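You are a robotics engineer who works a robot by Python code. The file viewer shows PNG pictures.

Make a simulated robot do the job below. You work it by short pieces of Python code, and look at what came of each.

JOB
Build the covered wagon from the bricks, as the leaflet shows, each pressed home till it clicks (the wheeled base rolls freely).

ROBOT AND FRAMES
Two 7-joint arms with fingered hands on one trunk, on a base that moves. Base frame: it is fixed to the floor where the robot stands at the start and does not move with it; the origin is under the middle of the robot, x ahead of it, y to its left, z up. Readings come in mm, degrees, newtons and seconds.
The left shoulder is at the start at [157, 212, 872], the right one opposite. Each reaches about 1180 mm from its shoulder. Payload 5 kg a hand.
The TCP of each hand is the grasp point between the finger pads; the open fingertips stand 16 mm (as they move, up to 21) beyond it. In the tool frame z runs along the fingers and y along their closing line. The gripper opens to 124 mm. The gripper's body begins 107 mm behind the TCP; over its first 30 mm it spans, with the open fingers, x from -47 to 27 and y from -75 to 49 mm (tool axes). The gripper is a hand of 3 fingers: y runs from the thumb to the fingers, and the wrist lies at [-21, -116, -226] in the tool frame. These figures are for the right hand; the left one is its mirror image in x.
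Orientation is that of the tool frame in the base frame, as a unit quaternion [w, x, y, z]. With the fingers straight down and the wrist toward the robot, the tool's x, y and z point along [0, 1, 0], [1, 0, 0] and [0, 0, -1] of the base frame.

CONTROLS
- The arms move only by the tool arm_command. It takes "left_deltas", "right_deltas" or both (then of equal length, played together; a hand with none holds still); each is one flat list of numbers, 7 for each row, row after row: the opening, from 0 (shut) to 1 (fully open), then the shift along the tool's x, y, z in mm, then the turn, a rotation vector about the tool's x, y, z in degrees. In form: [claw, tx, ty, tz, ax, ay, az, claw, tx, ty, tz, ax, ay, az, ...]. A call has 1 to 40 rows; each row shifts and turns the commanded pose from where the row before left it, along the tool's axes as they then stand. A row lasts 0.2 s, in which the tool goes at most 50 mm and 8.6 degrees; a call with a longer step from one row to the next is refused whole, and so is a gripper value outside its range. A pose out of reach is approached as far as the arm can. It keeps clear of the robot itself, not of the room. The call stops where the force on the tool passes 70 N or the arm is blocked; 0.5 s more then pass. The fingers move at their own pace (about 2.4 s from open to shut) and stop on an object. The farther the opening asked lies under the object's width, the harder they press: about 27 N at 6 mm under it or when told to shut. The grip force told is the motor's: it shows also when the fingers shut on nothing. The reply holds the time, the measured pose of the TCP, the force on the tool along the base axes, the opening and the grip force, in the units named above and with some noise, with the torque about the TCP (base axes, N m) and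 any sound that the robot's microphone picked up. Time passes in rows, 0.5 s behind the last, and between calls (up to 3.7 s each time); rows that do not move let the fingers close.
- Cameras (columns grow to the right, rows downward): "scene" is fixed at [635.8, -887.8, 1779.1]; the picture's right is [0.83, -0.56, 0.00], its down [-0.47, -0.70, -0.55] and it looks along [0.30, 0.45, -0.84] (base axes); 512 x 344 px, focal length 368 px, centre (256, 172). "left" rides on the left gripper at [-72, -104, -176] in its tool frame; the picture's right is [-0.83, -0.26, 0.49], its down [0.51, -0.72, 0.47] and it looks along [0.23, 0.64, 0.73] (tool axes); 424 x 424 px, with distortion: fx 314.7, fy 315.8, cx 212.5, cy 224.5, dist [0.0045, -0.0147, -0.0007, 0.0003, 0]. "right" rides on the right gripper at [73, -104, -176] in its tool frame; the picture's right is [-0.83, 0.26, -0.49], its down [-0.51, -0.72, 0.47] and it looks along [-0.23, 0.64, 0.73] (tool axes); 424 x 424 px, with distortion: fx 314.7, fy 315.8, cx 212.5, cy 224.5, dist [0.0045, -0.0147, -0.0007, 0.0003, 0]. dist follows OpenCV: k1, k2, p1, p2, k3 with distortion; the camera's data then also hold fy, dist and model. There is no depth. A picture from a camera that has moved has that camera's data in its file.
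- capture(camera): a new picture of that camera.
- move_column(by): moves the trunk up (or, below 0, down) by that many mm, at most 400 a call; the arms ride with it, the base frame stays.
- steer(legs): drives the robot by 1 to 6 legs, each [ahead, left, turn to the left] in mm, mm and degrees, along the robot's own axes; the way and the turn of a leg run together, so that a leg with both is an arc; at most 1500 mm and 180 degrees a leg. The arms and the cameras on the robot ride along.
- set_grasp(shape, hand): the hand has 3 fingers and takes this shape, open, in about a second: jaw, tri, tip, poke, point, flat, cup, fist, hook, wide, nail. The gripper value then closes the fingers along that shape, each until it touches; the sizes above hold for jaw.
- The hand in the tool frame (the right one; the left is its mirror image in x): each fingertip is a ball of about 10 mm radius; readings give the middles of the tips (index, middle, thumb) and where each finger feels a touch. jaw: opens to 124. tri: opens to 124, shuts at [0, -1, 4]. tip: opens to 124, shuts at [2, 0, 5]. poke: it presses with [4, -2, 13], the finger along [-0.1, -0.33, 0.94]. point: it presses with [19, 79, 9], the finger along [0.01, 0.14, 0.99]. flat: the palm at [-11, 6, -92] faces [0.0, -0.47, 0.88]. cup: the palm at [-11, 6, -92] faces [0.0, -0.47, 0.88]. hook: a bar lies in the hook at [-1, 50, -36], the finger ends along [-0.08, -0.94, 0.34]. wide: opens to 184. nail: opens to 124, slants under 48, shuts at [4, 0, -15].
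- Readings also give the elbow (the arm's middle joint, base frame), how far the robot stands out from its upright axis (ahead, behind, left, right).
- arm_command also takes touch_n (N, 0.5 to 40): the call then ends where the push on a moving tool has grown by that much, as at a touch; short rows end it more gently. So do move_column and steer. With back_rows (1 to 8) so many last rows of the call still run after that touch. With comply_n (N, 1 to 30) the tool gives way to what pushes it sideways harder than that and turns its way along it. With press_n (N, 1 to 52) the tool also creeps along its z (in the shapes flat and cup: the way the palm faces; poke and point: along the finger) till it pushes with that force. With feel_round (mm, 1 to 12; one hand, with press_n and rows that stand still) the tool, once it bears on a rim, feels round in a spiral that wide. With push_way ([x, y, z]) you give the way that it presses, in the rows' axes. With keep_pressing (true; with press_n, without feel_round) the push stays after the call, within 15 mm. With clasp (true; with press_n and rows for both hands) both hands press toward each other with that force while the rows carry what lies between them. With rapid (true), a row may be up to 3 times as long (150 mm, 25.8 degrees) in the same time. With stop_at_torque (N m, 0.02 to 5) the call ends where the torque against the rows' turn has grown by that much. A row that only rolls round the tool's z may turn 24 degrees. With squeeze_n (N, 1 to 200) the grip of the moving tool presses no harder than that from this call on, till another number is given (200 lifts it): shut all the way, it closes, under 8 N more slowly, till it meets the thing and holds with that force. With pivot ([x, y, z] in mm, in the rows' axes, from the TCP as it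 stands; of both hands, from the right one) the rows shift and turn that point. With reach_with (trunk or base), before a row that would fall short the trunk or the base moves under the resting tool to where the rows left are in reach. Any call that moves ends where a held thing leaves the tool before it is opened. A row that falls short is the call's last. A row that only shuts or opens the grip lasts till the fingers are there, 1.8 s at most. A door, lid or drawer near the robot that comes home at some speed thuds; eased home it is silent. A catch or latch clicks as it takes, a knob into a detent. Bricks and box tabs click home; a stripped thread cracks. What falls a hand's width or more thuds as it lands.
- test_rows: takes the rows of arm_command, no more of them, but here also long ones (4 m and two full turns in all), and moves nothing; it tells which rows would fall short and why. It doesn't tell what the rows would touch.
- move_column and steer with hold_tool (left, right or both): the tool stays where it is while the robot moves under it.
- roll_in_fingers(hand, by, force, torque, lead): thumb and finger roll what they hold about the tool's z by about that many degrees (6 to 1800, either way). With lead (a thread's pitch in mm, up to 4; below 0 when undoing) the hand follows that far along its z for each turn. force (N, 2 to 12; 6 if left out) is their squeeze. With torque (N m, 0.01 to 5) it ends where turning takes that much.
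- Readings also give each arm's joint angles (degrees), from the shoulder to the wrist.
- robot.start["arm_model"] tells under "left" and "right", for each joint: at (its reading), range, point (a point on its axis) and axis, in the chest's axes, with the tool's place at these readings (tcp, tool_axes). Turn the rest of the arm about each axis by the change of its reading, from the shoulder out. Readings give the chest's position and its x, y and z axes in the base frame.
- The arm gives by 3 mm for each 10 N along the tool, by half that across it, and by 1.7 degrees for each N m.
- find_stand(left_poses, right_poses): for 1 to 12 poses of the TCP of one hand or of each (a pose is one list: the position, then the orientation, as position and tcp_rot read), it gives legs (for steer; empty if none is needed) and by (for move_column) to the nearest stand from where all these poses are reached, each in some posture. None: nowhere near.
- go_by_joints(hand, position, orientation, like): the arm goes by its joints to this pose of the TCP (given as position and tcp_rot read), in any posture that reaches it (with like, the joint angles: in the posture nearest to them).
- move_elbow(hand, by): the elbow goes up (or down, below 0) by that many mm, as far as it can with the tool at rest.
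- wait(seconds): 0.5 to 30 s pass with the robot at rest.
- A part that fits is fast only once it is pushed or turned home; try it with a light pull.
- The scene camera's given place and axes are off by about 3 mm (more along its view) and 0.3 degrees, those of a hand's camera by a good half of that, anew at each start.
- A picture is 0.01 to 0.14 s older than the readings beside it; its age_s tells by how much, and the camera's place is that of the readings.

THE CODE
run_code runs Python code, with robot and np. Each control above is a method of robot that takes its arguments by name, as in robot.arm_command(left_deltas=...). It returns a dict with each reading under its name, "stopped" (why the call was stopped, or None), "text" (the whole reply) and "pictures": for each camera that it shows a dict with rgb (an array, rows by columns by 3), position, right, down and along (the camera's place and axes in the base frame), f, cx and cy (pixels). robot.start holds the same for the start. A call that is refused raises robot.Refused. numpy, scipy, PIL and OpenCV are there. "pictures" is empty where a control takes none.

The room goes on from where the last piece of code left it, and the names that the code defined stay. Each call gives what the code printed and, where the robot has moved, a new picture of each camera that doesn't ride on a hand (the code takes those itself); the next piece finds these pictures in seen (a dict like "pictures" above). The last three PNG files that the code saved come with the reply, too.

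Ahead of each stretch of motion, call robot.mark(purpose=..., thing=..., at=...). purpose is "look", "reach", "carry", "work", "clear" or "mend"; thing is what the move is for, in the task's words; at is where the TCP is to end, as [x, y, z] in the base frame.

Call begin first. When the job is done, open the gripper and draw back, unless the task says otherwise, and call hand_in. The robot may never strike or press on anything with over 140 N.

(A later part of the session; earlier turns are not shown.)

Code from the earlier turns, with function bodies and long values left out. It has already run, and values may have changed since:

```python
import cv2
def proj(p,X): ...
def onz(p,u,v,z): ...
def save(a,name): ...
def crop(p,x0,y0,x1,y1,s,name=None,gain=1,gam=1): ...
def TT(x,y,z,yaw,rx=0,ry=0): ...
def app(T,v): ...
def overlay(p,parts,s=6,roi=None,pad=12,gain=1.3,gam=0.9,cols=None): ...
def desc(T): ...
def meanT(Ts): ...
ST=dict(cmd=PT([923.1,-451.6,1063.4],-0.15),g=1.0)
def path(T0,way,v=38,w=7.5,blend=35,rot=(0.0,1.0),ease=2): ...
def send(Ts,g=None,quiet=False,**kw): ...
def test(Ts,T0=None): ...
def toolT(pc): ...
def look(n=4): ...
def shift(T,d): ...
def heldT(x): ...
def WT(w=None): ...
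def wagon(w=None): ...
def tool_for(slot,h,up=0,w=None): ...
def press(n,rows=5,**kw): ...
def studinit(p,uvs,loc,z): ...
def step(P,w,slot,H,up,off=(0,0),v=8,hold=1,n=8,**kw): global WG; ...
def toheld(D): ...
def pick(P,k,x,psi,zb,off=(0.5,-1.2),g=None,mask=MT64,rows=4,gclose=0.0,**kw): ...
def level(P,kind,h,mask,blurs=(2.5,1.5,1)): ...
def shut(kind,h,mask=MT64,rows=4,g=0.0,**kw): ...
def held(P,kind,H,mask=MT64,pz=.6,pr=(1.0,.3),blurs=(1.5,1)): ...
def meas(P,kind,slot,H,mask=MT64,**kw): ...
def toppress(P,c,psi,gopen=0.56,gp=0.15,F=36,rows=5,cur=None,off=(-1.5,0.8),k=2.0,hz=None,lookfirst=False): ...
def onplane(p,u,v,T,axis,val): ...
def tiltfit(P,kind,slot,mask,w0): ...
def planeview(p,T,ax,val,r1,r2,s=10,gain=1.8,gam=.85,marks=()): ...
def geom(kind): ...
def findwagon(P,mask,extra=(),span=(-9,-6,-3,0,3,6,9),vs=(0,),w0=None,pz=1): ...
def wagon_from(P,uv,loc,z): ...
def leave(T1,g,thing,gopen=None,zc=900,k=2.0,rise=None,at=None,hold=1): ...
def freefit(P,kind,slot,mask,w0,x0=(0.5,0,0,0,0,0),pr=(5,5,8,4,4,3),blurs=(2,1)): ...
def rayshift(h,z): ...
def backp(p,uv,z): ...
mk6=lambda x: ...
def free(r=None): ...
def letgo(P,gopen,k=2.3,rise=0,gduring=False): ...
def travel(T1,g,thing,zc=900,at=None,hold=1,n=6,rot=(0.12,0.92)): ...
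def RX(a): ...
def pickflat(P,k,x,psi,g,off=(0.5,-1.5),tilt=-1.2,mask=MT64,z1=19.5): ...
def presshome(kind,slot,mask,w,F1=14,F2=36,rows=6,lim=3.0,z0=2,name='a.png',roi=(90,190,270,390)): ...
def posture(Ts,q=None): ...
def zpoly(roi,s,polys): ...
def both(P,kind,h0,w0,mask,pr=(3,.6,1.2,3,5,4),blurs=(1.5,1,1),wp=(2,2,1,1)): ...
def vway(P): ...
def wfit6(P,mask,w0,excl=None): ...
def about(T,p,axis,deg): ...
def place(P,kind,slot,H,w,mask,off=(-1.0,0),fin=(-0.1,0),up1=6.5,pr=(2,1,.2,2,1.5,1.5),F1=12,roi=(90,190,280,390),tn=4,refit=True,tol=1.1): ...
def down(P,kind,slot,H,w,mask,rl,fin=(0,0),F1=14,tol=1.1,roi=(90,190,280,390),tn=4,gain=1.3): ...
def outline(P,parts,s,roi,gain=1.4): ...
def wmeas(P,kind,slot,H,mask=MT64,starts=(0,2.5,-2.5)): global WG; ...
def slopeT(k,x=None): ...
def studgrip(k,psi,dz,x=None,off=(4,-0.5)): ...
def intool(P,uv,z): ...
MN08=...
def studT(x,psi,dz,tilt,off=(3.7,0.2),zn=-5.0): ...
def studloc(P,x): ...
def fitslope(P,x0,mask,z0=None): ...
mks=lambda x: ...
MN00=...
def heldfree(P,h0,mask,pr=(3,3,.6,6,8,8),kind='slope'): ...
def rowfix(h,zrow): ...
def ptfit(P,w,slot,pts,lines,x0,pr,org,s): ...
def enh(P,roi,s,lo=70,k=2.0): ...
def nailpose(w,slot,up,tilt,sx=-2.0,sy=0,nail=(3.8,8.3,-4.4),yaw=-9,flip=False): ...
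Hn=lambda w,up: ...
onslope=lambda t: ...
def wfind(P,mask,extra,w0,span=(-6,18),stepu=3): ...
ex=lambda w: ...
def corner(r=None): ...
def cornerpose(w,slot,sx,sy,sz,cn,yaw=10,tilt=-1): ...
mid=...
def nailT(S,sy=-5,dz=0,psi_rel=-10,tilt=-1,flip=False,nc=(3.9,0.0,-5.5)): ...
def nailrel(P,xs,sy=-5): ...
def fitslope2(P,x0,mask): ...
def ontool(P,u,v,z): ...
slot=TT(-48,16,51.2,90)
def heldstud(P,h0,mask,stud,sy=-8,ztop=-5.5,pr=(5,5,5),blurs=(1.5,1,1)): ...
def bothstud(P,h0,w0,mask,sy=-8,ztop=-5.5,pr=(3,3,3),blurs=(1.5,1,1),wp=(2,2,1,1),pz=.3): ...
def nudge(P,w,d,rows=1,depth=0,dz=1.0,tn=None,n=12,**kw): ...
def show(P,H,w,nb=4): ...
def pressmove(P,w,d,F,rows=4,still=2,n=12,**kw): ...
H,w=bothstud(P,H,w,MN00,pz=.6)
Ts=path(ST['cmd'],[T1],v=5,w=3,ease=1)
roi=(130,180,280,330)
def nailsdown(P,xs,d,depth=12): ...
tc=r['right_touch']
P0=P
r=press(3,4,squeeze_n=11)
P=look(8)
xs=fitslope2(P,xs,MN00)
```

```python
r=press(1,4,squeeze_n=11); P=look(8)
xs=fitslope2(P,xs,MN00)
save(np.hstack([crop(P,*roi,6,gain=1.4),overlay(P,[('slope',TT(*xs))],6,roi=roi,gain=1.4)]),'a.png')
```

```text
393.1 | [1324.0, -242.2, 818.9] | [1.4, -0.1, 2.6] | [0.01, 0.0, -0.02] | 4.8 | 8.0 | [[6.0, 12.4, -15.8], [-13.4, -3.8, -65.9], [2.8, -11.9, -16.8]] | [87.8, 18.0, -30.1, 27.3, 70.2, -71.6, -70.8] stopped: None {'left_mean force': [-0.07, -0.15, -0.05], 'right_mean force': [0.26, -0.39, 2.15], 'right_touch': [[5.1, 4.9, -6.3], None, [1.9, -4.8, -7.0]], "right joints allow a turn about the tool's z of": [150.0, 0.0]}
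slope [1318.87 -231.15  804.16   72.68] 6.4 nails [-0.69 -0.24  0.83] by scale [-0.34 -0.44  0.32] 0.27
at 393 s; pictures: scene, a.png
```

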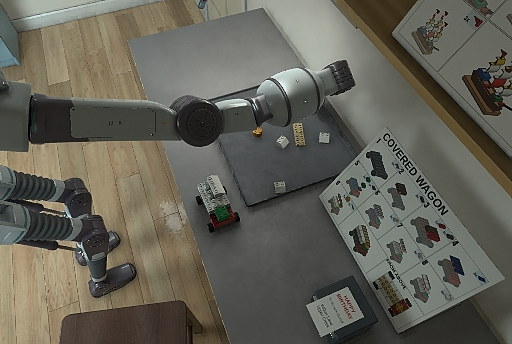

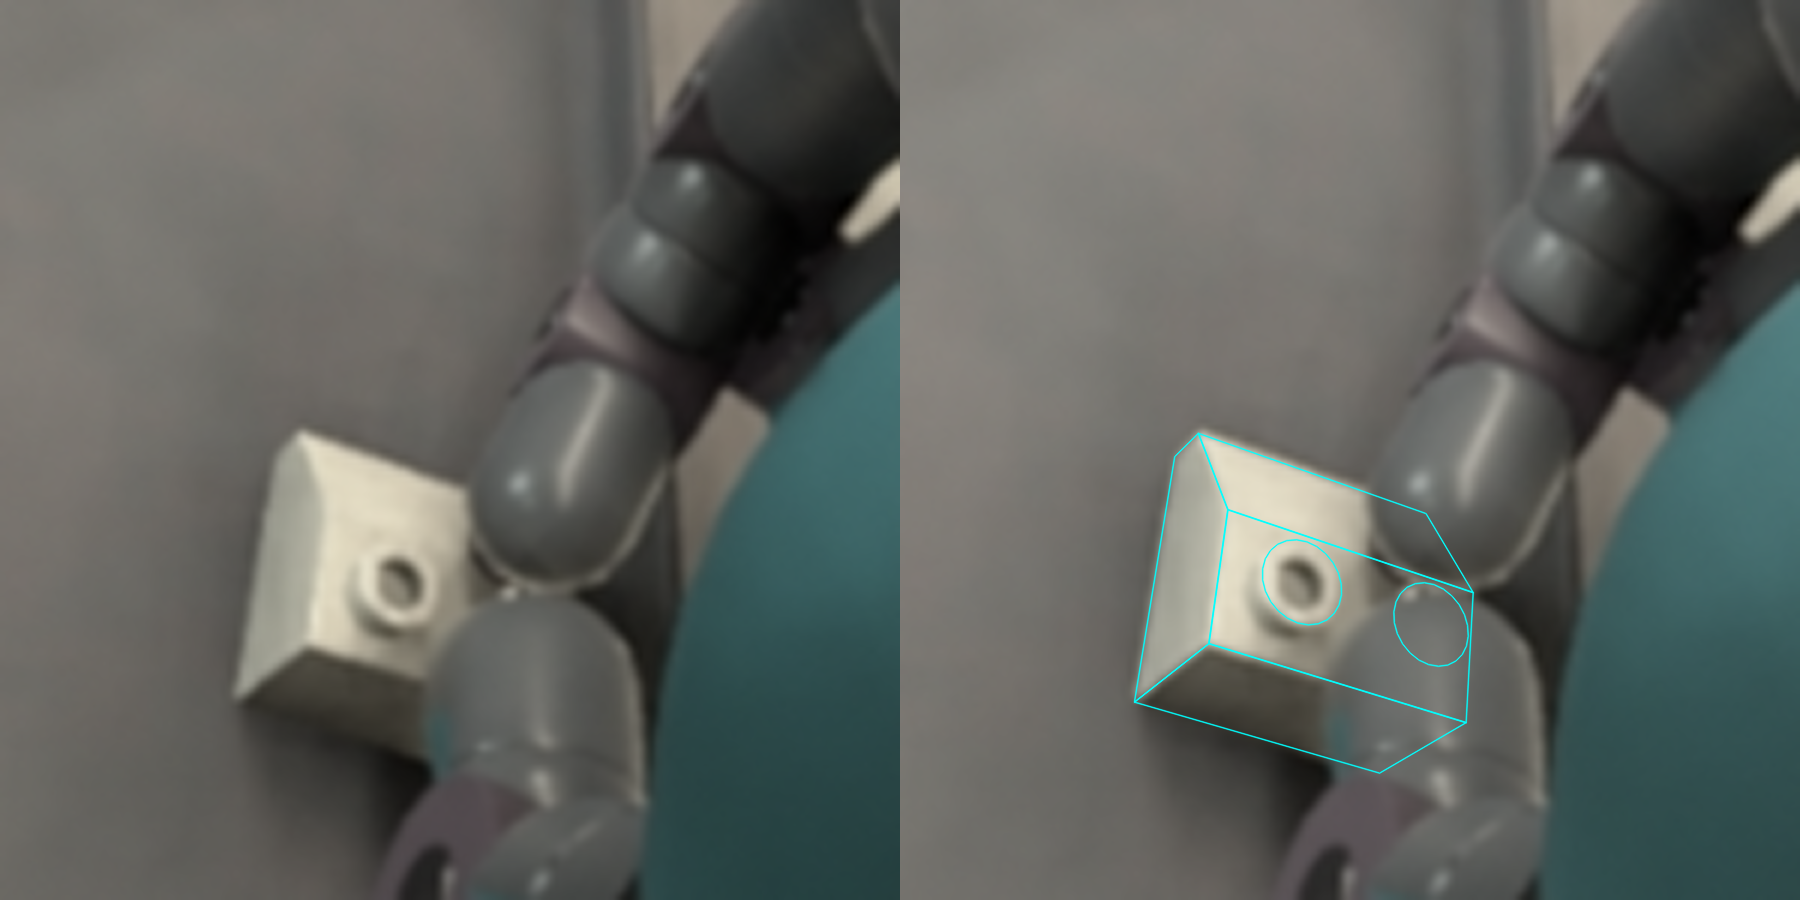

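```python
slot=TT(16,16,51.2,90)
H=toheld(np.linalg.inv(toolT(P))@TT(*xs))
robot.mark(purpose="carry",thing="white slope",at=tool_for(slot,H)[:3,3].round().tolist())
ST['cmd']=meanT([toolT(P),P['read']])
Ts=[shift(ST['cmd'],[dx,0,z]) for dx,z in ((0,3),(0,9),(-1,17),(-5,27),(-13,39),(-24,50),(-33,57),(-37,60))]
r=send(Ts); P=look(12)
tc=r['right_touch']; mid=(np.array(tc[0])+np.array(tc[2]))/2
H=heldstud(P,H,MN00,mid[:2])
save(np.hstack([crop(P,*roi,6,gain=1.4),overlay(P,[('slope',toolT(P)@heldT(H))],6,roi=roi,gain=1.4)]),'a.png')
```

```text
395.2 | [1288.8, -242.7, 878.5] | [0.3, 0.1, -0.5] | [0.03, 0.03, -0.02] | 2.9 | 4.8 | [[5.6, 11.9, -14.2], [-13.5, -3.4, -70.1], [2.8, -11.9, -16.8]] | [81.1, 24.9, -29.1, 50.5, 69.5, -77.9, -57.3] stopped: None {'right_touch': [[2.3, 5.0, -6.0], None, [2.1, -3.6, -6.3]], "right joints allow a turn about the tool's z of": [180.0, -30.0]}
stud foot [ 1.83  0.33 -5.62] held [10.86  4.41 14.34 12.49 -0.19  6.04] [0.05 0.12 0.15 0.17 0.17 0.12] 7.9
at 395 s; pictures: scene, a.png
```

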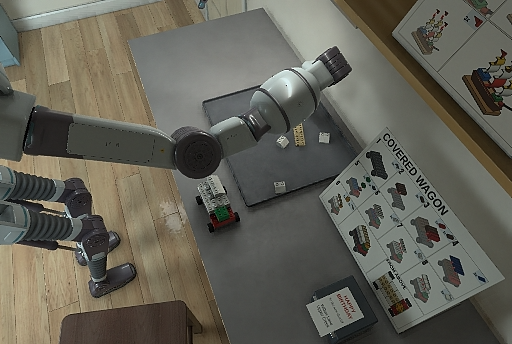

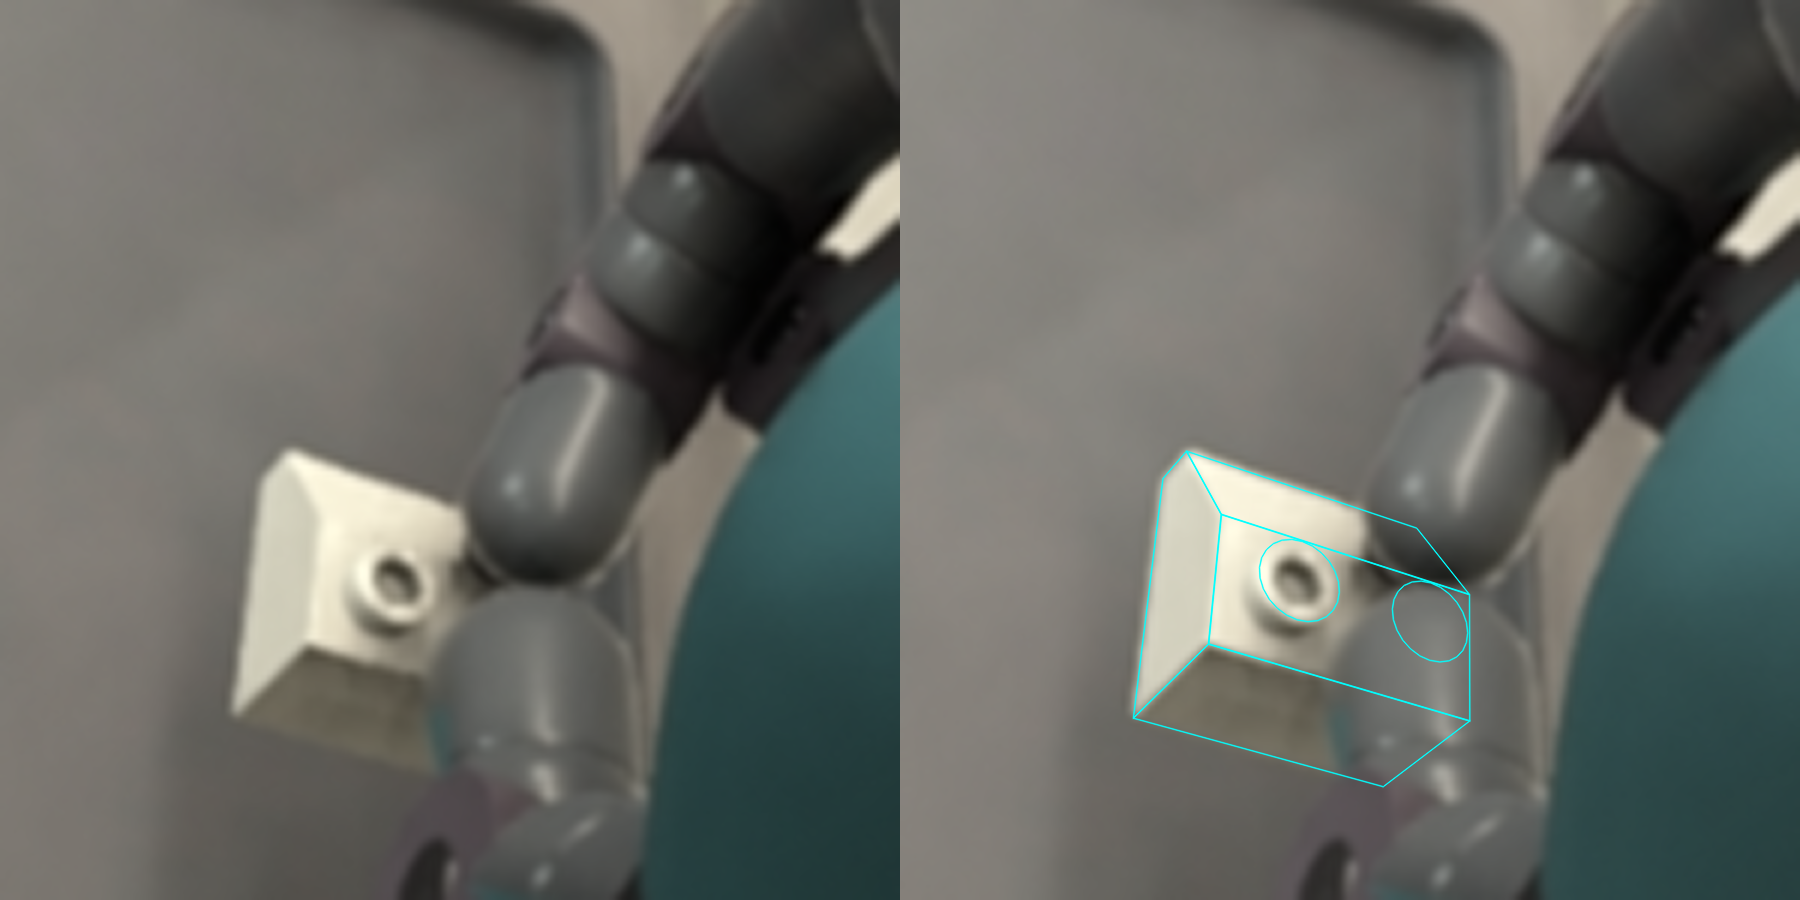

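```python
def carrystud(slot,H,off,up=14):
    hov=TT(off[0],off[1],0,0)@slot
    T1=tool_for(hov,H,up); p0=ST['cmd'][:3,3]; p1=T1[:3,3]; zc=p1[2]+26
    d=(p1-p0)[:2]; L=np.linalg.norm(d); q=p0[:2]+d/L*min(70,L*.3)
    Ts=path(ST['cmd'],[[q[0],q[1],zc],[p1[0],p1[1],zc],T1],blend=24,rot=(0.0,0.9),v=34,w=7)
    t=test(Ts); assert t.startswith('every row'),t
    print(len(Ts),desc(T1)); r=send(Ts+[Ts[-1]]); P=look(12); print(desc(toolT(P))); return P
def showw(P,H,w,nb=5):
    roi2=(80,170,290,400)
    save(np.hstack([crop(P,*roi2,4,gain=1.2),overlay(P,[('slope',toolT(P)@heldT(H))]+wagon(w)[-nb:],4,roi=roi2,gain=1.2,cols=[(255,0,0)]+[(0,255,255)]*nb)]),'b.png')
P=carrystud(slot,H,(4.5,1),14)
w,rl=wmeas(P,'slope',slot,H,MN00)
H,w=bothstud(P,H,w,MN00); show(P,H,w,5); showw(P,H,w)
```

```text
18 [ 827.16 -441.94  904.27  -21.52   -5.85    1.5 ]
399.4 | [828.7, -444.6, 904.8] | [0.4, 0.6, 0.6] | [0.0, 0.01, 0.01] | 3.0 | 4.5 | [[5.6, 11.9, -14.2], [-13.5, -3.4, -70.1], [2.8, -11.9, -16.8]] | [-4.9, 44.5, 28.3, 138.8, 30.3, -77.8, 38.4] stopped: None {'right_touch': [[3.2, 4.8, -6.1], None, [2.5, -4.7, -6.3]], "right joints allow a turn about the tool's z of": [50.0, -240.0]}
[ 828.96 -445.08  904.68  -21.28   -5.69    1.2 ]
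wagon [ 823.13 -413.23  826.78  -99.01] [10.4, 10.4, 10.3] rel [ 4.87  2.77 13.09 -0.22 -0.25  0.27]
wagon [ 823.27 -413.3   826.24  -99.03] foot [ 2.46 -0.33 -5.66] held [10.8   4.68 14.39  9.7  -1.85  4.8 ] [0.11 0.18 0.25 0.3  0.34 0.39] 10.1 
   rel [ 4.93  2.89 13.61  0.97 -1.65 -2.56]
at 399 s; pictures: scene, a.png, b.png
```

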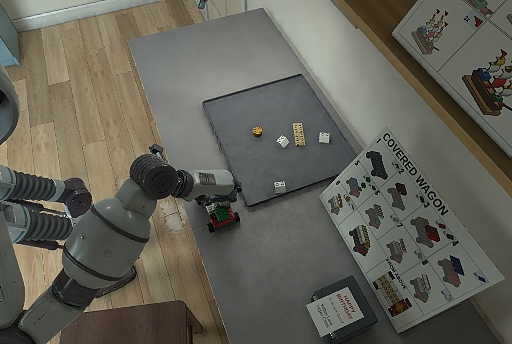

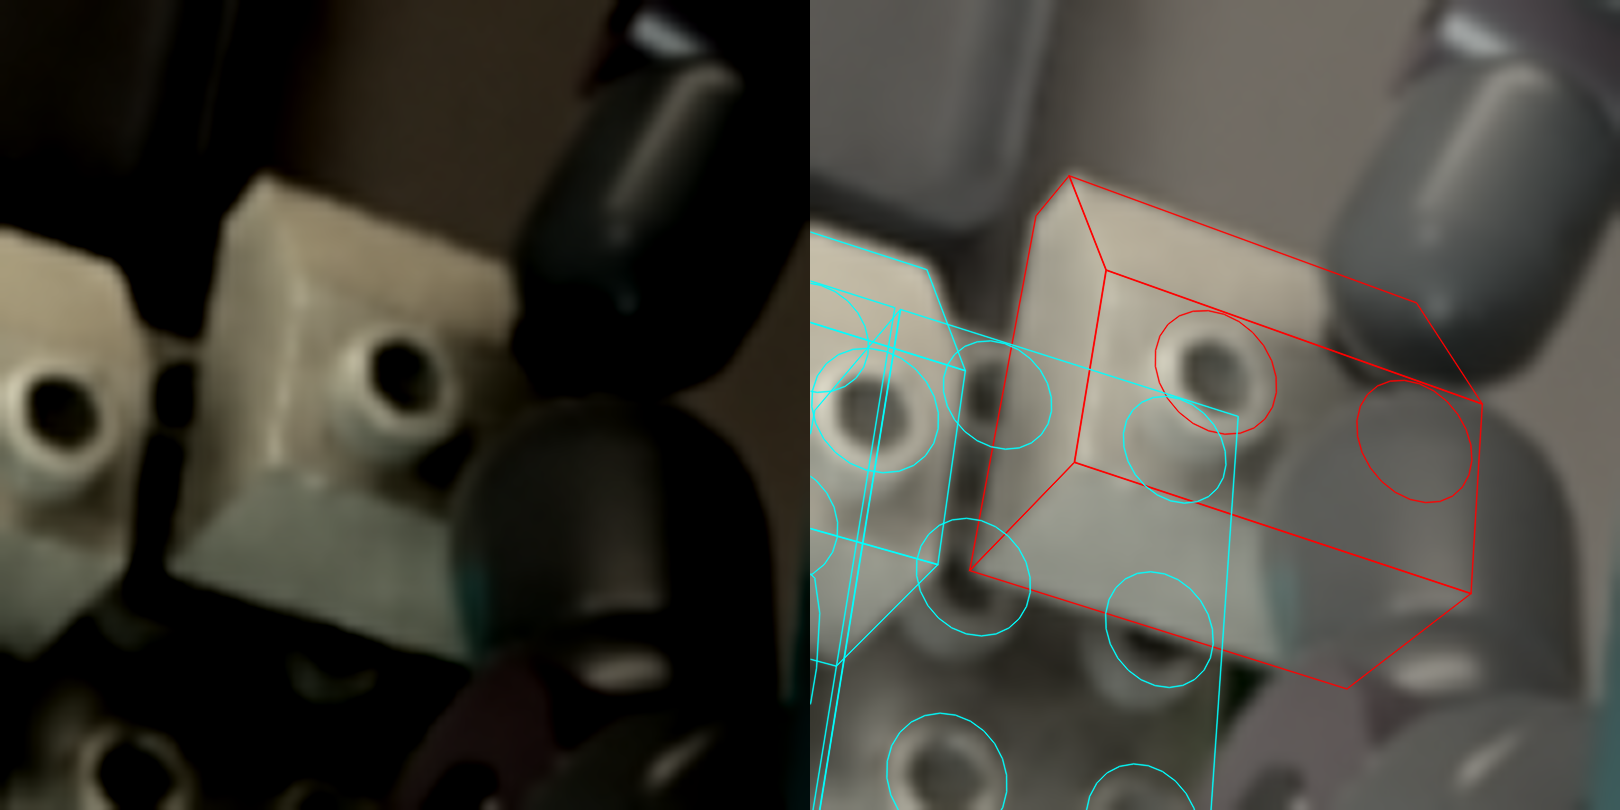

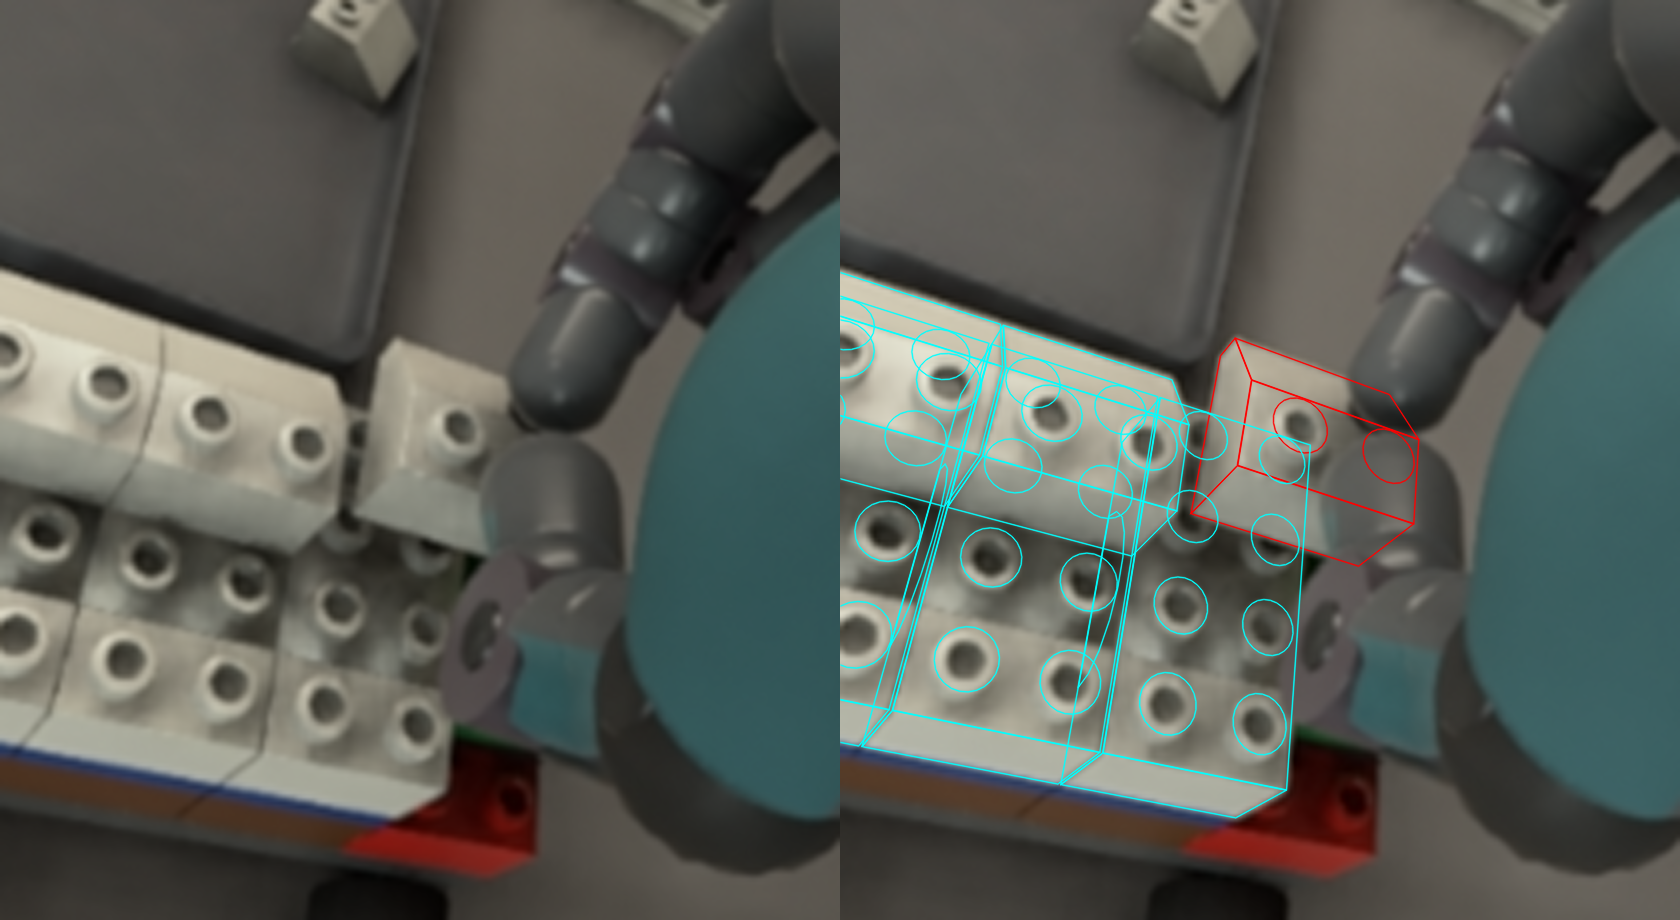

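```python
robot.mark(purpose="work",thing="white slope",at=tool_for(slot,H,0,w)[:3,3].round().tolist())
P=step(P,w,slot,H,8.0,off=(2.0,0.8),v=3,n=12)
H,w=bothstud(P,H,w,MN00); show(P,H,w,5)
```

```text
400.5 | [827.3, -441.3, 897.2] | [-0.2, -0.1, 0.3] | [-0.03, -0.01, 0.0] | 3.0 | 4.9 | [[5.6, 11.9, -14.2], [-13.3, -2.2, -68.7], [2.8, -11.9, -16.8]] | [-5.7, 44.3, 29.1, 137.6, 34.1, -75.7, 36.2] stopped: None {'right_touch': [[2.5, 5.7, -5.2], None, [2.2, -5.2, -6.6]], "right joints allow a turn about the tool's z of": [50.0, -240.0]}
wagon [ 823.05 -412.96  826.31  -99.2 ] foot [ 2.35 -0.33 -5.52] held [10.41  4.92 14.58  9.63 -2.77  4.26] [0.09 0.18 0.24 0.4  0.4  0.28] 11.2 
   rel [ 1.15  0.91  6.02  0.52 -0.42 -0.32]
at 401 s; pictures: scene, a.png
```

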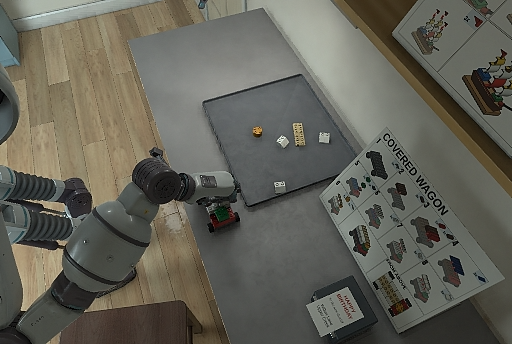

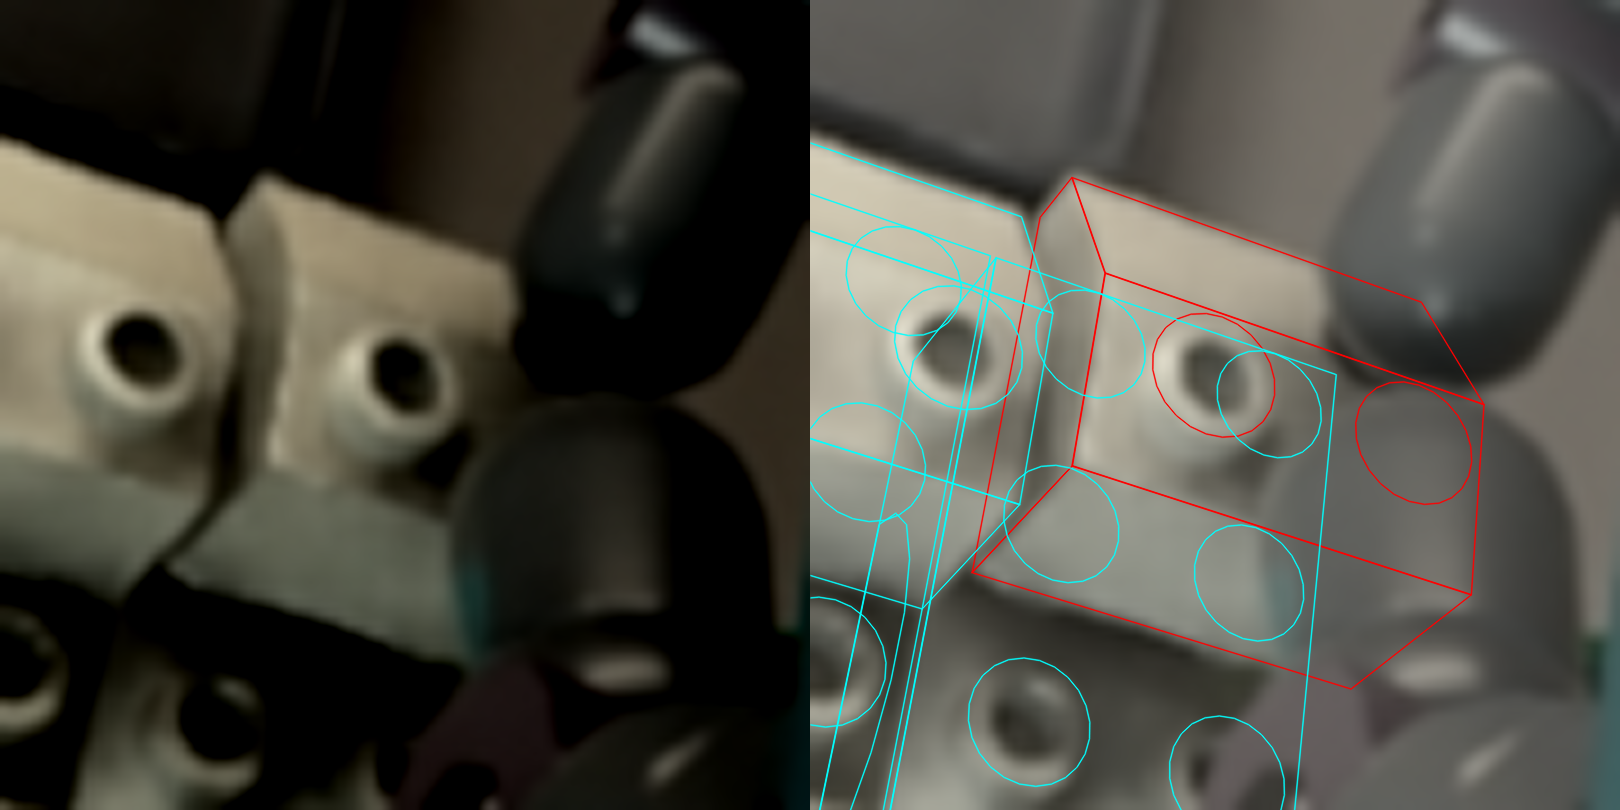

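```python
P=nudge(P,w,(-0.95,-0.75,-0.3),rows=2,depth=4,dz=1.0,tn=2.5)
H,w=bothstud(P,H,w,MN00); show(P,H,w,5)
```

```text
402.2 | [826.1, -437.6, 895.5] | [-0.1, 0.2, 1.8] | [0.0, -0.03, 0.02] | 3.2 | 5.3 | [[5.6, 11.9, -14.2], [-13.3, -2.2, -68.7], [2.8, -11.9, -16.8]] | [-5.8, 44.0, 28.7, 137.8, 33.6, -75.6, 36.3] stopped: None {'right_touch': [[3.2, 5.2, -6.3], None, [3.1, -4.8, -7.0]], "right joints allow a turn about the tool's z of": [50.0, -240.0]}
wagon [ 822.52 -410.65  825.98  -99.09] foot [ 2.71 -0.5  -5.42] held [10.89  5.1  14.54  9.15 -2.42  3.41] [0.1  0.2  0.22 0.37 0.46 0.26] 11.4 
   rel [-0.06 -0.43  4.62  1.49 -0.05 -0.76]
at 402 s; pictures: scene, a.png
```

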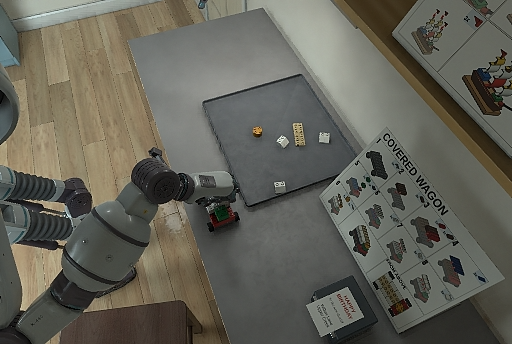

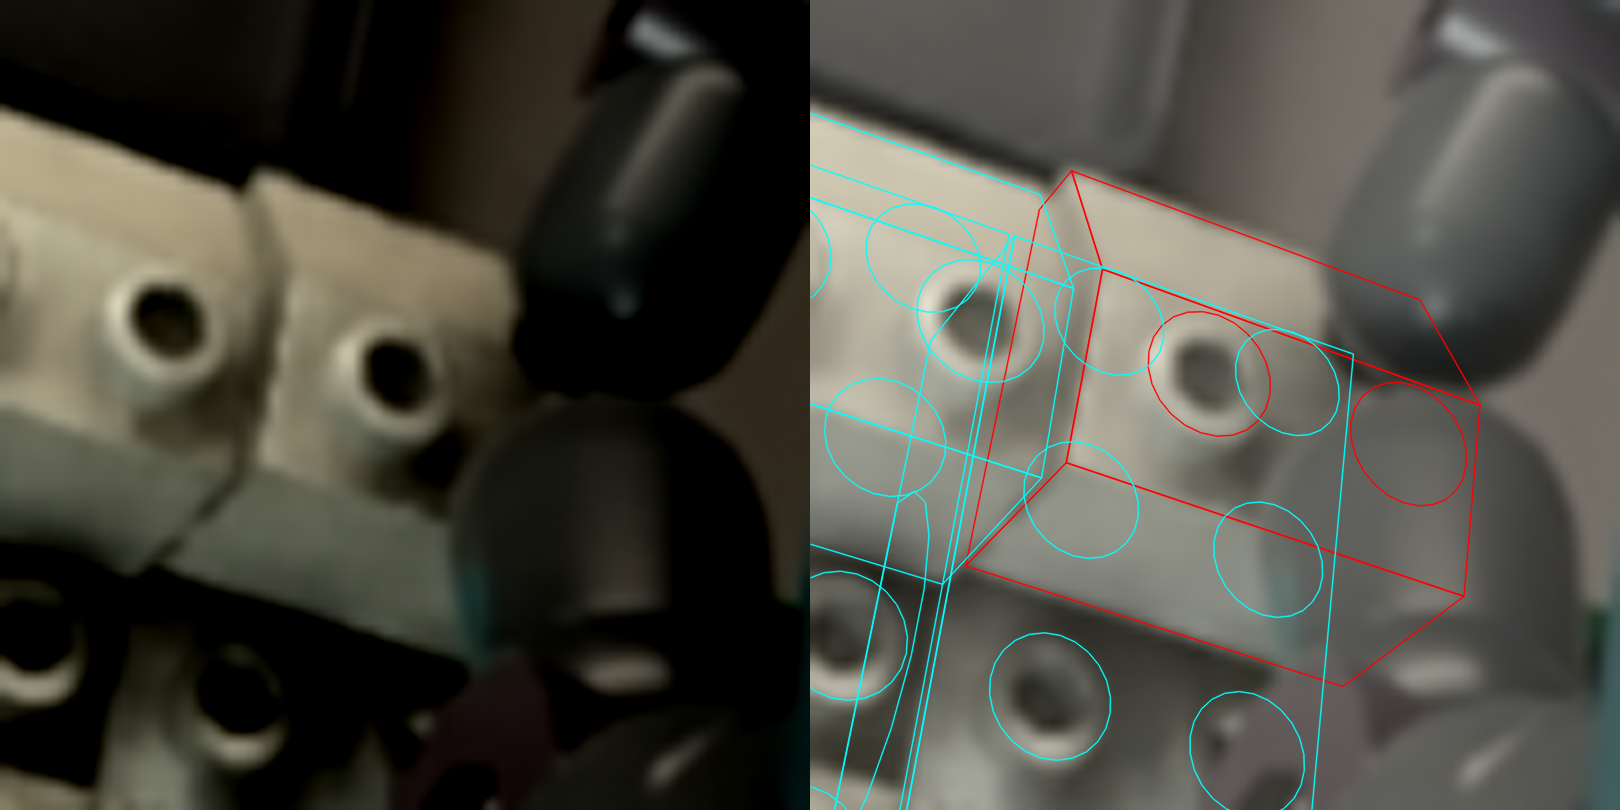

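```python
def pressrock(P,w,H,d,ang,F,rows=3,still=2,n=12,piv=(-8,-8,19.2),**kw):
    ST['cmd']=toolT(P); R=WT(w)[:3,:3]; dw=R@np.array(d,float); p=app(toolT(P)@heldT(H),np.array(piv,float))
    Ts=[shift(about(ST['cmd'],p,R[:,0],ang*(i+1)/rows),dw*(i+1)/rows) for i in range(rows)]
    r=send(Ts+[Ts[-1]]*still,press_n=F,**kw); P=look(n); ST['cmd']=toolT(P); print(desc(toolT(P))); return P
P=pressrock(P,w,H,(0,0.6,0),-5.0,7)
H,w=bothstud(P,H,w,MN00,pz=.6,pr=(3,3,6)); show(P,H,w,5)
```

```text
403.4 | [826.5, -436.1, 893.4] | [-1.0, -0.5, 5.7] | [0.03, -0.05, 0.05] | 3.4 | 10.9 | [[6.3, 10.6, -15.0], [-13.2, -2.7, -71.0], [2.9, -12.7, -15.5]] | [-3.4, 47.2, 26.9, 136.3, 36.5, -80.2, 37.4] stopped: None {'left_mean force': [0.04, 0.13, -0.05], 'right_mean force': [-1.23, 0.59, 4.97], 'right_touch': [[5.7, 4.7, -5.8], None, [3.2, -4.7, -7.0]], "right joints allow a turn about the tool's z of": [50.0, -230.0]}
[ 826.09 -437.99  893.56  -19.      0.13    1.76]
wagon [ 822.81 -409.71  826.83  -99.02] foot [ 2.54 -0.49 -5.95] held [10.89  6.93 13.33  9.19 -2.77 -1.94] [0.13 0.22 0.32 0.39 0.45 0.28] 10.9 
   rel [ 1.48  0.43  2.53  2.08 -1.02 -0.83]
at 404 s; pictures: scene, a.png
```

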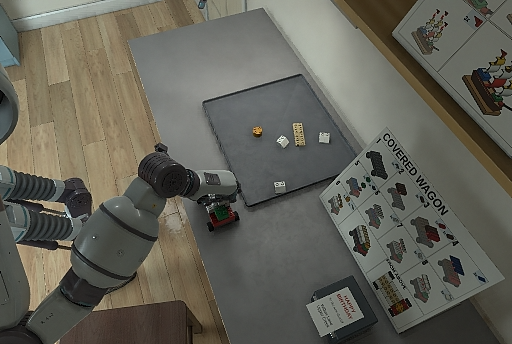

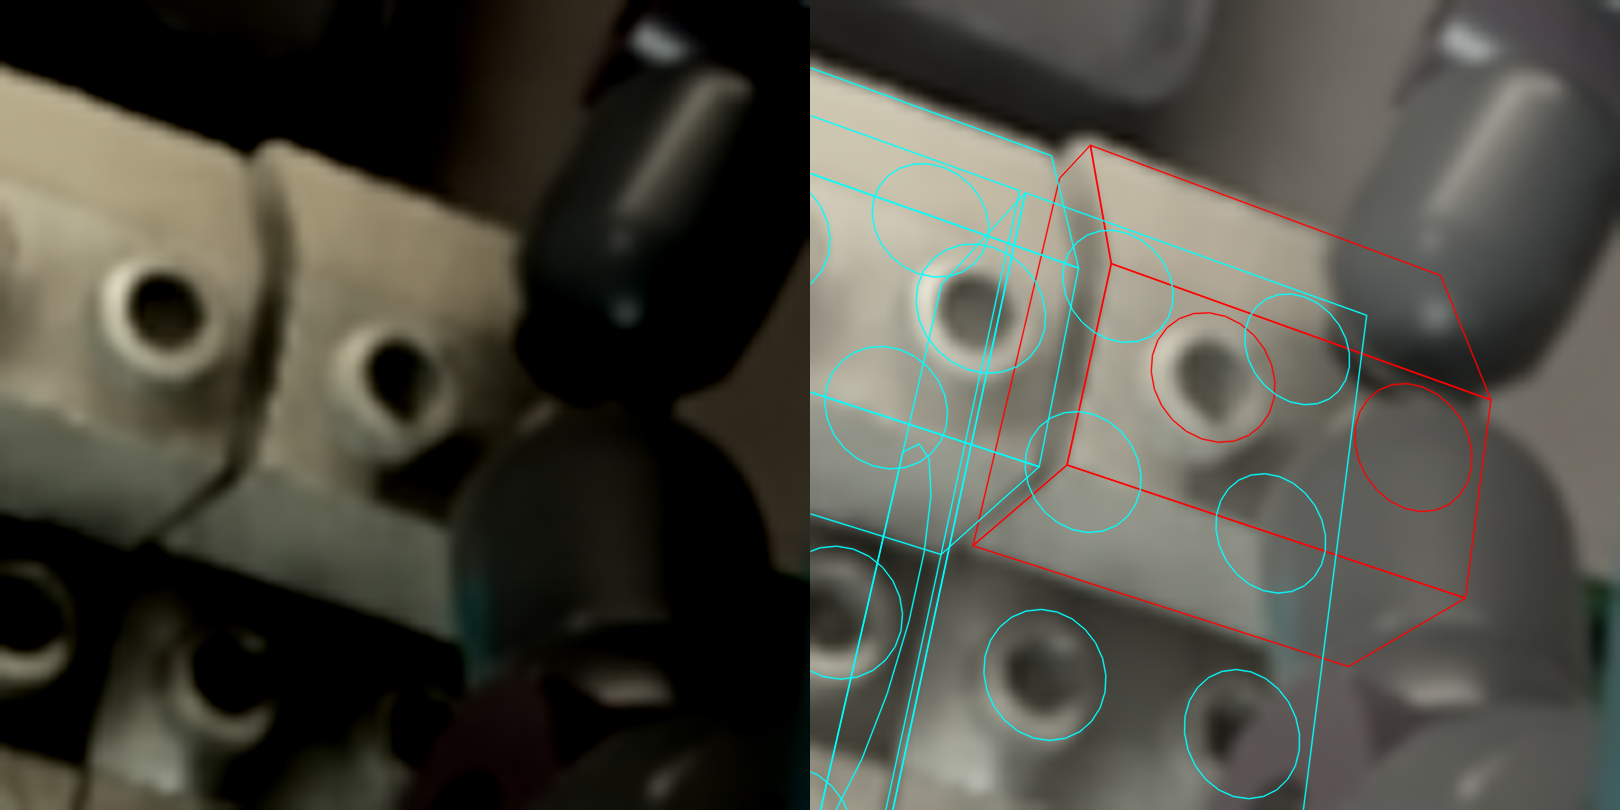

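```python
def holecentre(P,X,r=3.2):
    """dark middle of a stud's hole near the projection of X"""
    q=proj(P,np.array([X]))[0]; g=P['rgb'].astype(np.float32).mean(2); s=8
    x0,y0=int(q[0])-10,int(q[1])-10; a=cv2.resize(g[y0:y0+21,x0:x0+21],None,fx=s,fy=s,interpolation=cv2.INTER_CUBIC)
    yy,xx=np.mgrid[:21*s,:21*s]; xx=(xx+.5)/s-.5+x0; yy=(yy+.5)/s-.5+y0; c=q.copy()
    for i in range(8):
        m=np.hypot(xx-c[0],yy-c[1])<5.8; lo,hi=np.percentile(a[m],10),np.percentile(a[m],92); wt=np.clip(((lo+hi)/2+8-a)/16,0,1)*m
        c=np.array([(wt*xx).sum(),(wt*yy).sum()])/wt.sum()
    return c,q
Wm=WT(w)
for u in (-56,-40,-24,-8):
    c,q=holecentre(P,app(Wm,np.array([u,8,74.9]))); print(u,c.round(2),(c-q).round(2))
c,q=holecentre(P,app(toolT(P)@heldT(H),np.array([-8,8,23.7]))); print('held',c.round(2),(c-q).round(2))
cn,qn=holecentre(P,app(Wm,np.array([-8,8,74.9]))); cc=c-(cn-qn)
for up in (0,2,2.5,3,3.5,4,4.5):
    X=app(np.linalg.inv(Wm),onz(P,cc[0],cc[1],w[2]+74.9+up)); print(up,(X-[8,8,74.9]).round(2))
print(P['read'][:3,3],toolT(P)[:3,3])
```

```text
-56 [ 91.16 242.36] [-0.04  0.21]
-40 [118.42 251.86] [0.   0.36]
-24 [143.7  260.74] [-0.47  0.4 ]
-8 [168.08 269.04] [-0.49  0.33]
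held [194.37 276.64] [0.01 0.28]
0 [ 2.08  0.96 -0.  ]
2 [ 1.3  -0.12  2.  ]
2.5 [ 1.11 -0.39  2.5 ]
3 [ 0.91 -0.66  3.  ]
3.5 [ 0.72 -0.93  3.5 ]
4 [ 0.52 -1.2   4.  ]
4.5 [ 0.33 -1.47  4.5 ]
[ 826.5 -436.1  893.4] [ 826.09036991 -437.98539501  893.56074922]
at 404 s; pictures: none, as the robot has not moved
```

```python
P=pressmove(P,w,(-0.3,1.0,0),17,rows=3,still=2)
H,w=bothstud(P,H,w,MN00,pz=.6); show(P,H,w,5)
def holerel(P,w,H,ref,me,hl=(-8,8,23.7),ups=(0,1,2,3,4,4.5)):
    Wm=WT(w); c,q=holecentre(P,app(toolT(P)@heldT(H),np.array(hl,float))); cn,qn=holecentre(P,app(Wm,np.array(ref,float))); cc=c-(cn-qn)
    print([ (app(np.linalg.inv(Wm),onz(P,cc[0],cc[1],w[2]+me[2]+up))-me).round(1).tolist() for up in ups])
holerel(P,w,H,(-8,8,74.9),(8,8,74.9))
```

```text
404.7 | [828.3, -437.9, 890.0] | [-2.6, -0.9, 16.1] | [0.08, -0.06, 0.02] | 6.0 | 11.0 | [[5.8, 10.6, -15.6], [-13.2, -2.7, -71.0], [2.7, -13.1, -17.4]] | [-3.3, 47.1, 26.5, 136.0, 36.1, -79.7, 37.3] stopped: None {'left_mean force': [-0.15, 0.25, 0.0], 'right_mean force': [-2.73, -0.01, 15.34], 'right_touch': [[5.9, 3.9, -6.8], None, [2.0, -6.3, -7.8]], "right joints allow a turn about the tool's z of": [50.0, -230.0]}
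wagon [ 822.63 -407.71  826.53  -98.94] foot [ 3.25 -0.94 -6.25] held [13.5   5.48 12.46  9.76  3.07 -0.21] [0.11 0.23 0.41 0.3  0.49 0.3 ] 10.6 
   rel [-0.11  0.43  1.05  0.45  4.93 -0.2 ]
[[3.0, 1.4, -0.0], [2.6, 0.9, 1.0], [2.2, 0.3, 2.0], [1.9, -0.2, 3.0], [1.5, -0.8, 4.0], [1.3, -1.0, 4.5]]
at 405 s; pictures: scene, a.png
```

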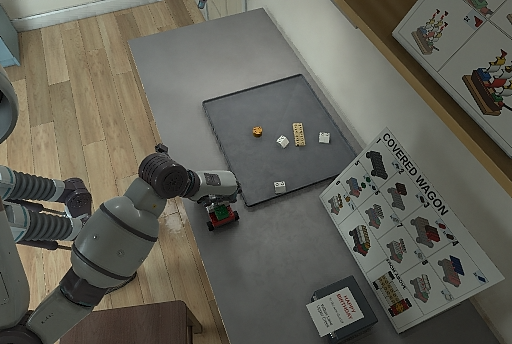

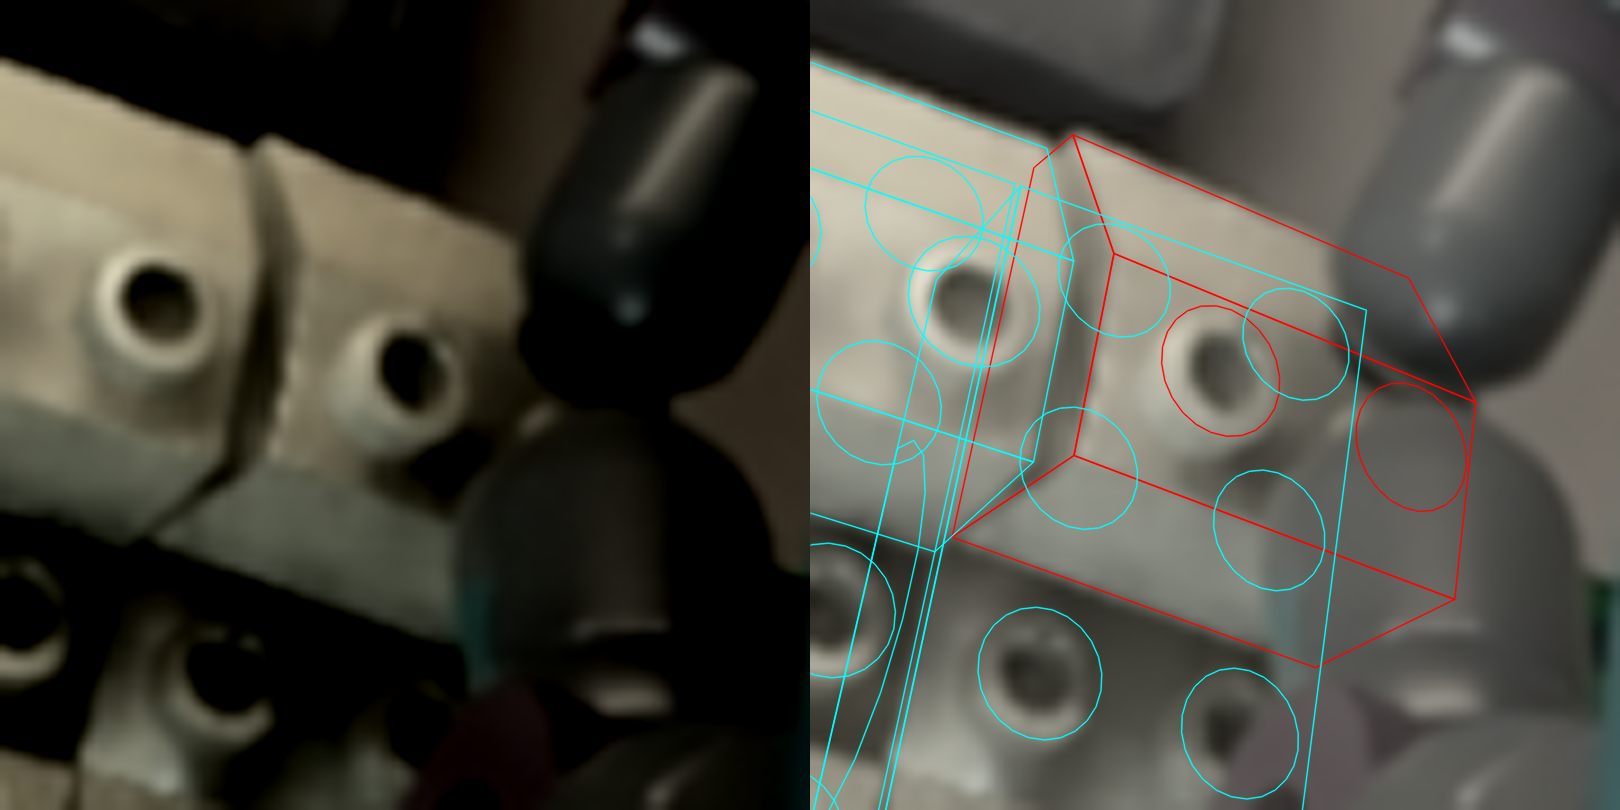

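```python
def pressroll(P,w,H,d,ang,F,rows=3,still=3,n=12,piv=(-8,-8,19.2),**kw):
    ST['cmd']=toolT(P); R=WT(w)[:3,:3]; dw=R@np.array(d,float); p=app(toolT(P)@heldT(H),np.array(piv,float))
    Ts=[shift(about(ST['cmd'],p,R[:,1],ang*(i+1)/rows),dw*(i+1)/rows) for i in range(rows)]
    r=send(Ts+[Ts[-1]]*still,press_n=F,**kw); P=look(n); ST['cmd']=toolT(P); print(desc(toolT(P))); return P
P=pressroll(P,w,H,(-0.8,0,0),-4.0,24,piv=(-5,-2,19.2))
H,w=bothstud(P,H,w,MN00,pz=.6,pr=(3,6,3)); show(P,H,w,5)
holerel(P,w,H,(-8,8,74.9),(8,8,74.9))
```

```text
406.3 | [827.6, -436.0, 889.1] | [-4.0, -0.1, 23.8] | [0.21, -0.12, -0.03] | 7.6 | 11.4 | [[5.8, 10.6, -15.6], [-13.2, -2.7, -71.0], [2.9, -13.5, -18.5]] | [-2.8, 48.0, 24.1, 136.9, 32.1, -80.9, 38.2] stopped: None {'left_mean force': [0.2, 0.1, -0.39], 'right_mean force': [-3.18, 0.69, 23.95], 'right_touch': [[7.7, 4.8, -7.6], None, [3.7, -7.0, -8.6]], "right joints allow a turn about the tool's z of": [50.0, -240.0], 'heard': 'click'}
[ 829.   -436.08  889.13  -18.86   -0.98   -1.37]
wagon [ 824.79 -407.49  826.61  -99.04] foot [ 2.91  0.02 -5.43] held [13.04  6.42 13.35  9.6   2.79  0.  ] [0.15 0.21 0.34 0.23 0.53 0.26] 10.7 
   rel [ 0.18  1.37 -2.23  0.74  1.27 -0.22]
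[[0.2, 0.3, -0.0], [-0.3, -0.3, 1.0], [-0.7, -0.9, 2.0], [-1.2, -1.4, 3.0], [-1.6, -2.0, 4.0], [-1.9, -2.3, 4.5]]
at 406 s; pictures: scene, a.png
```

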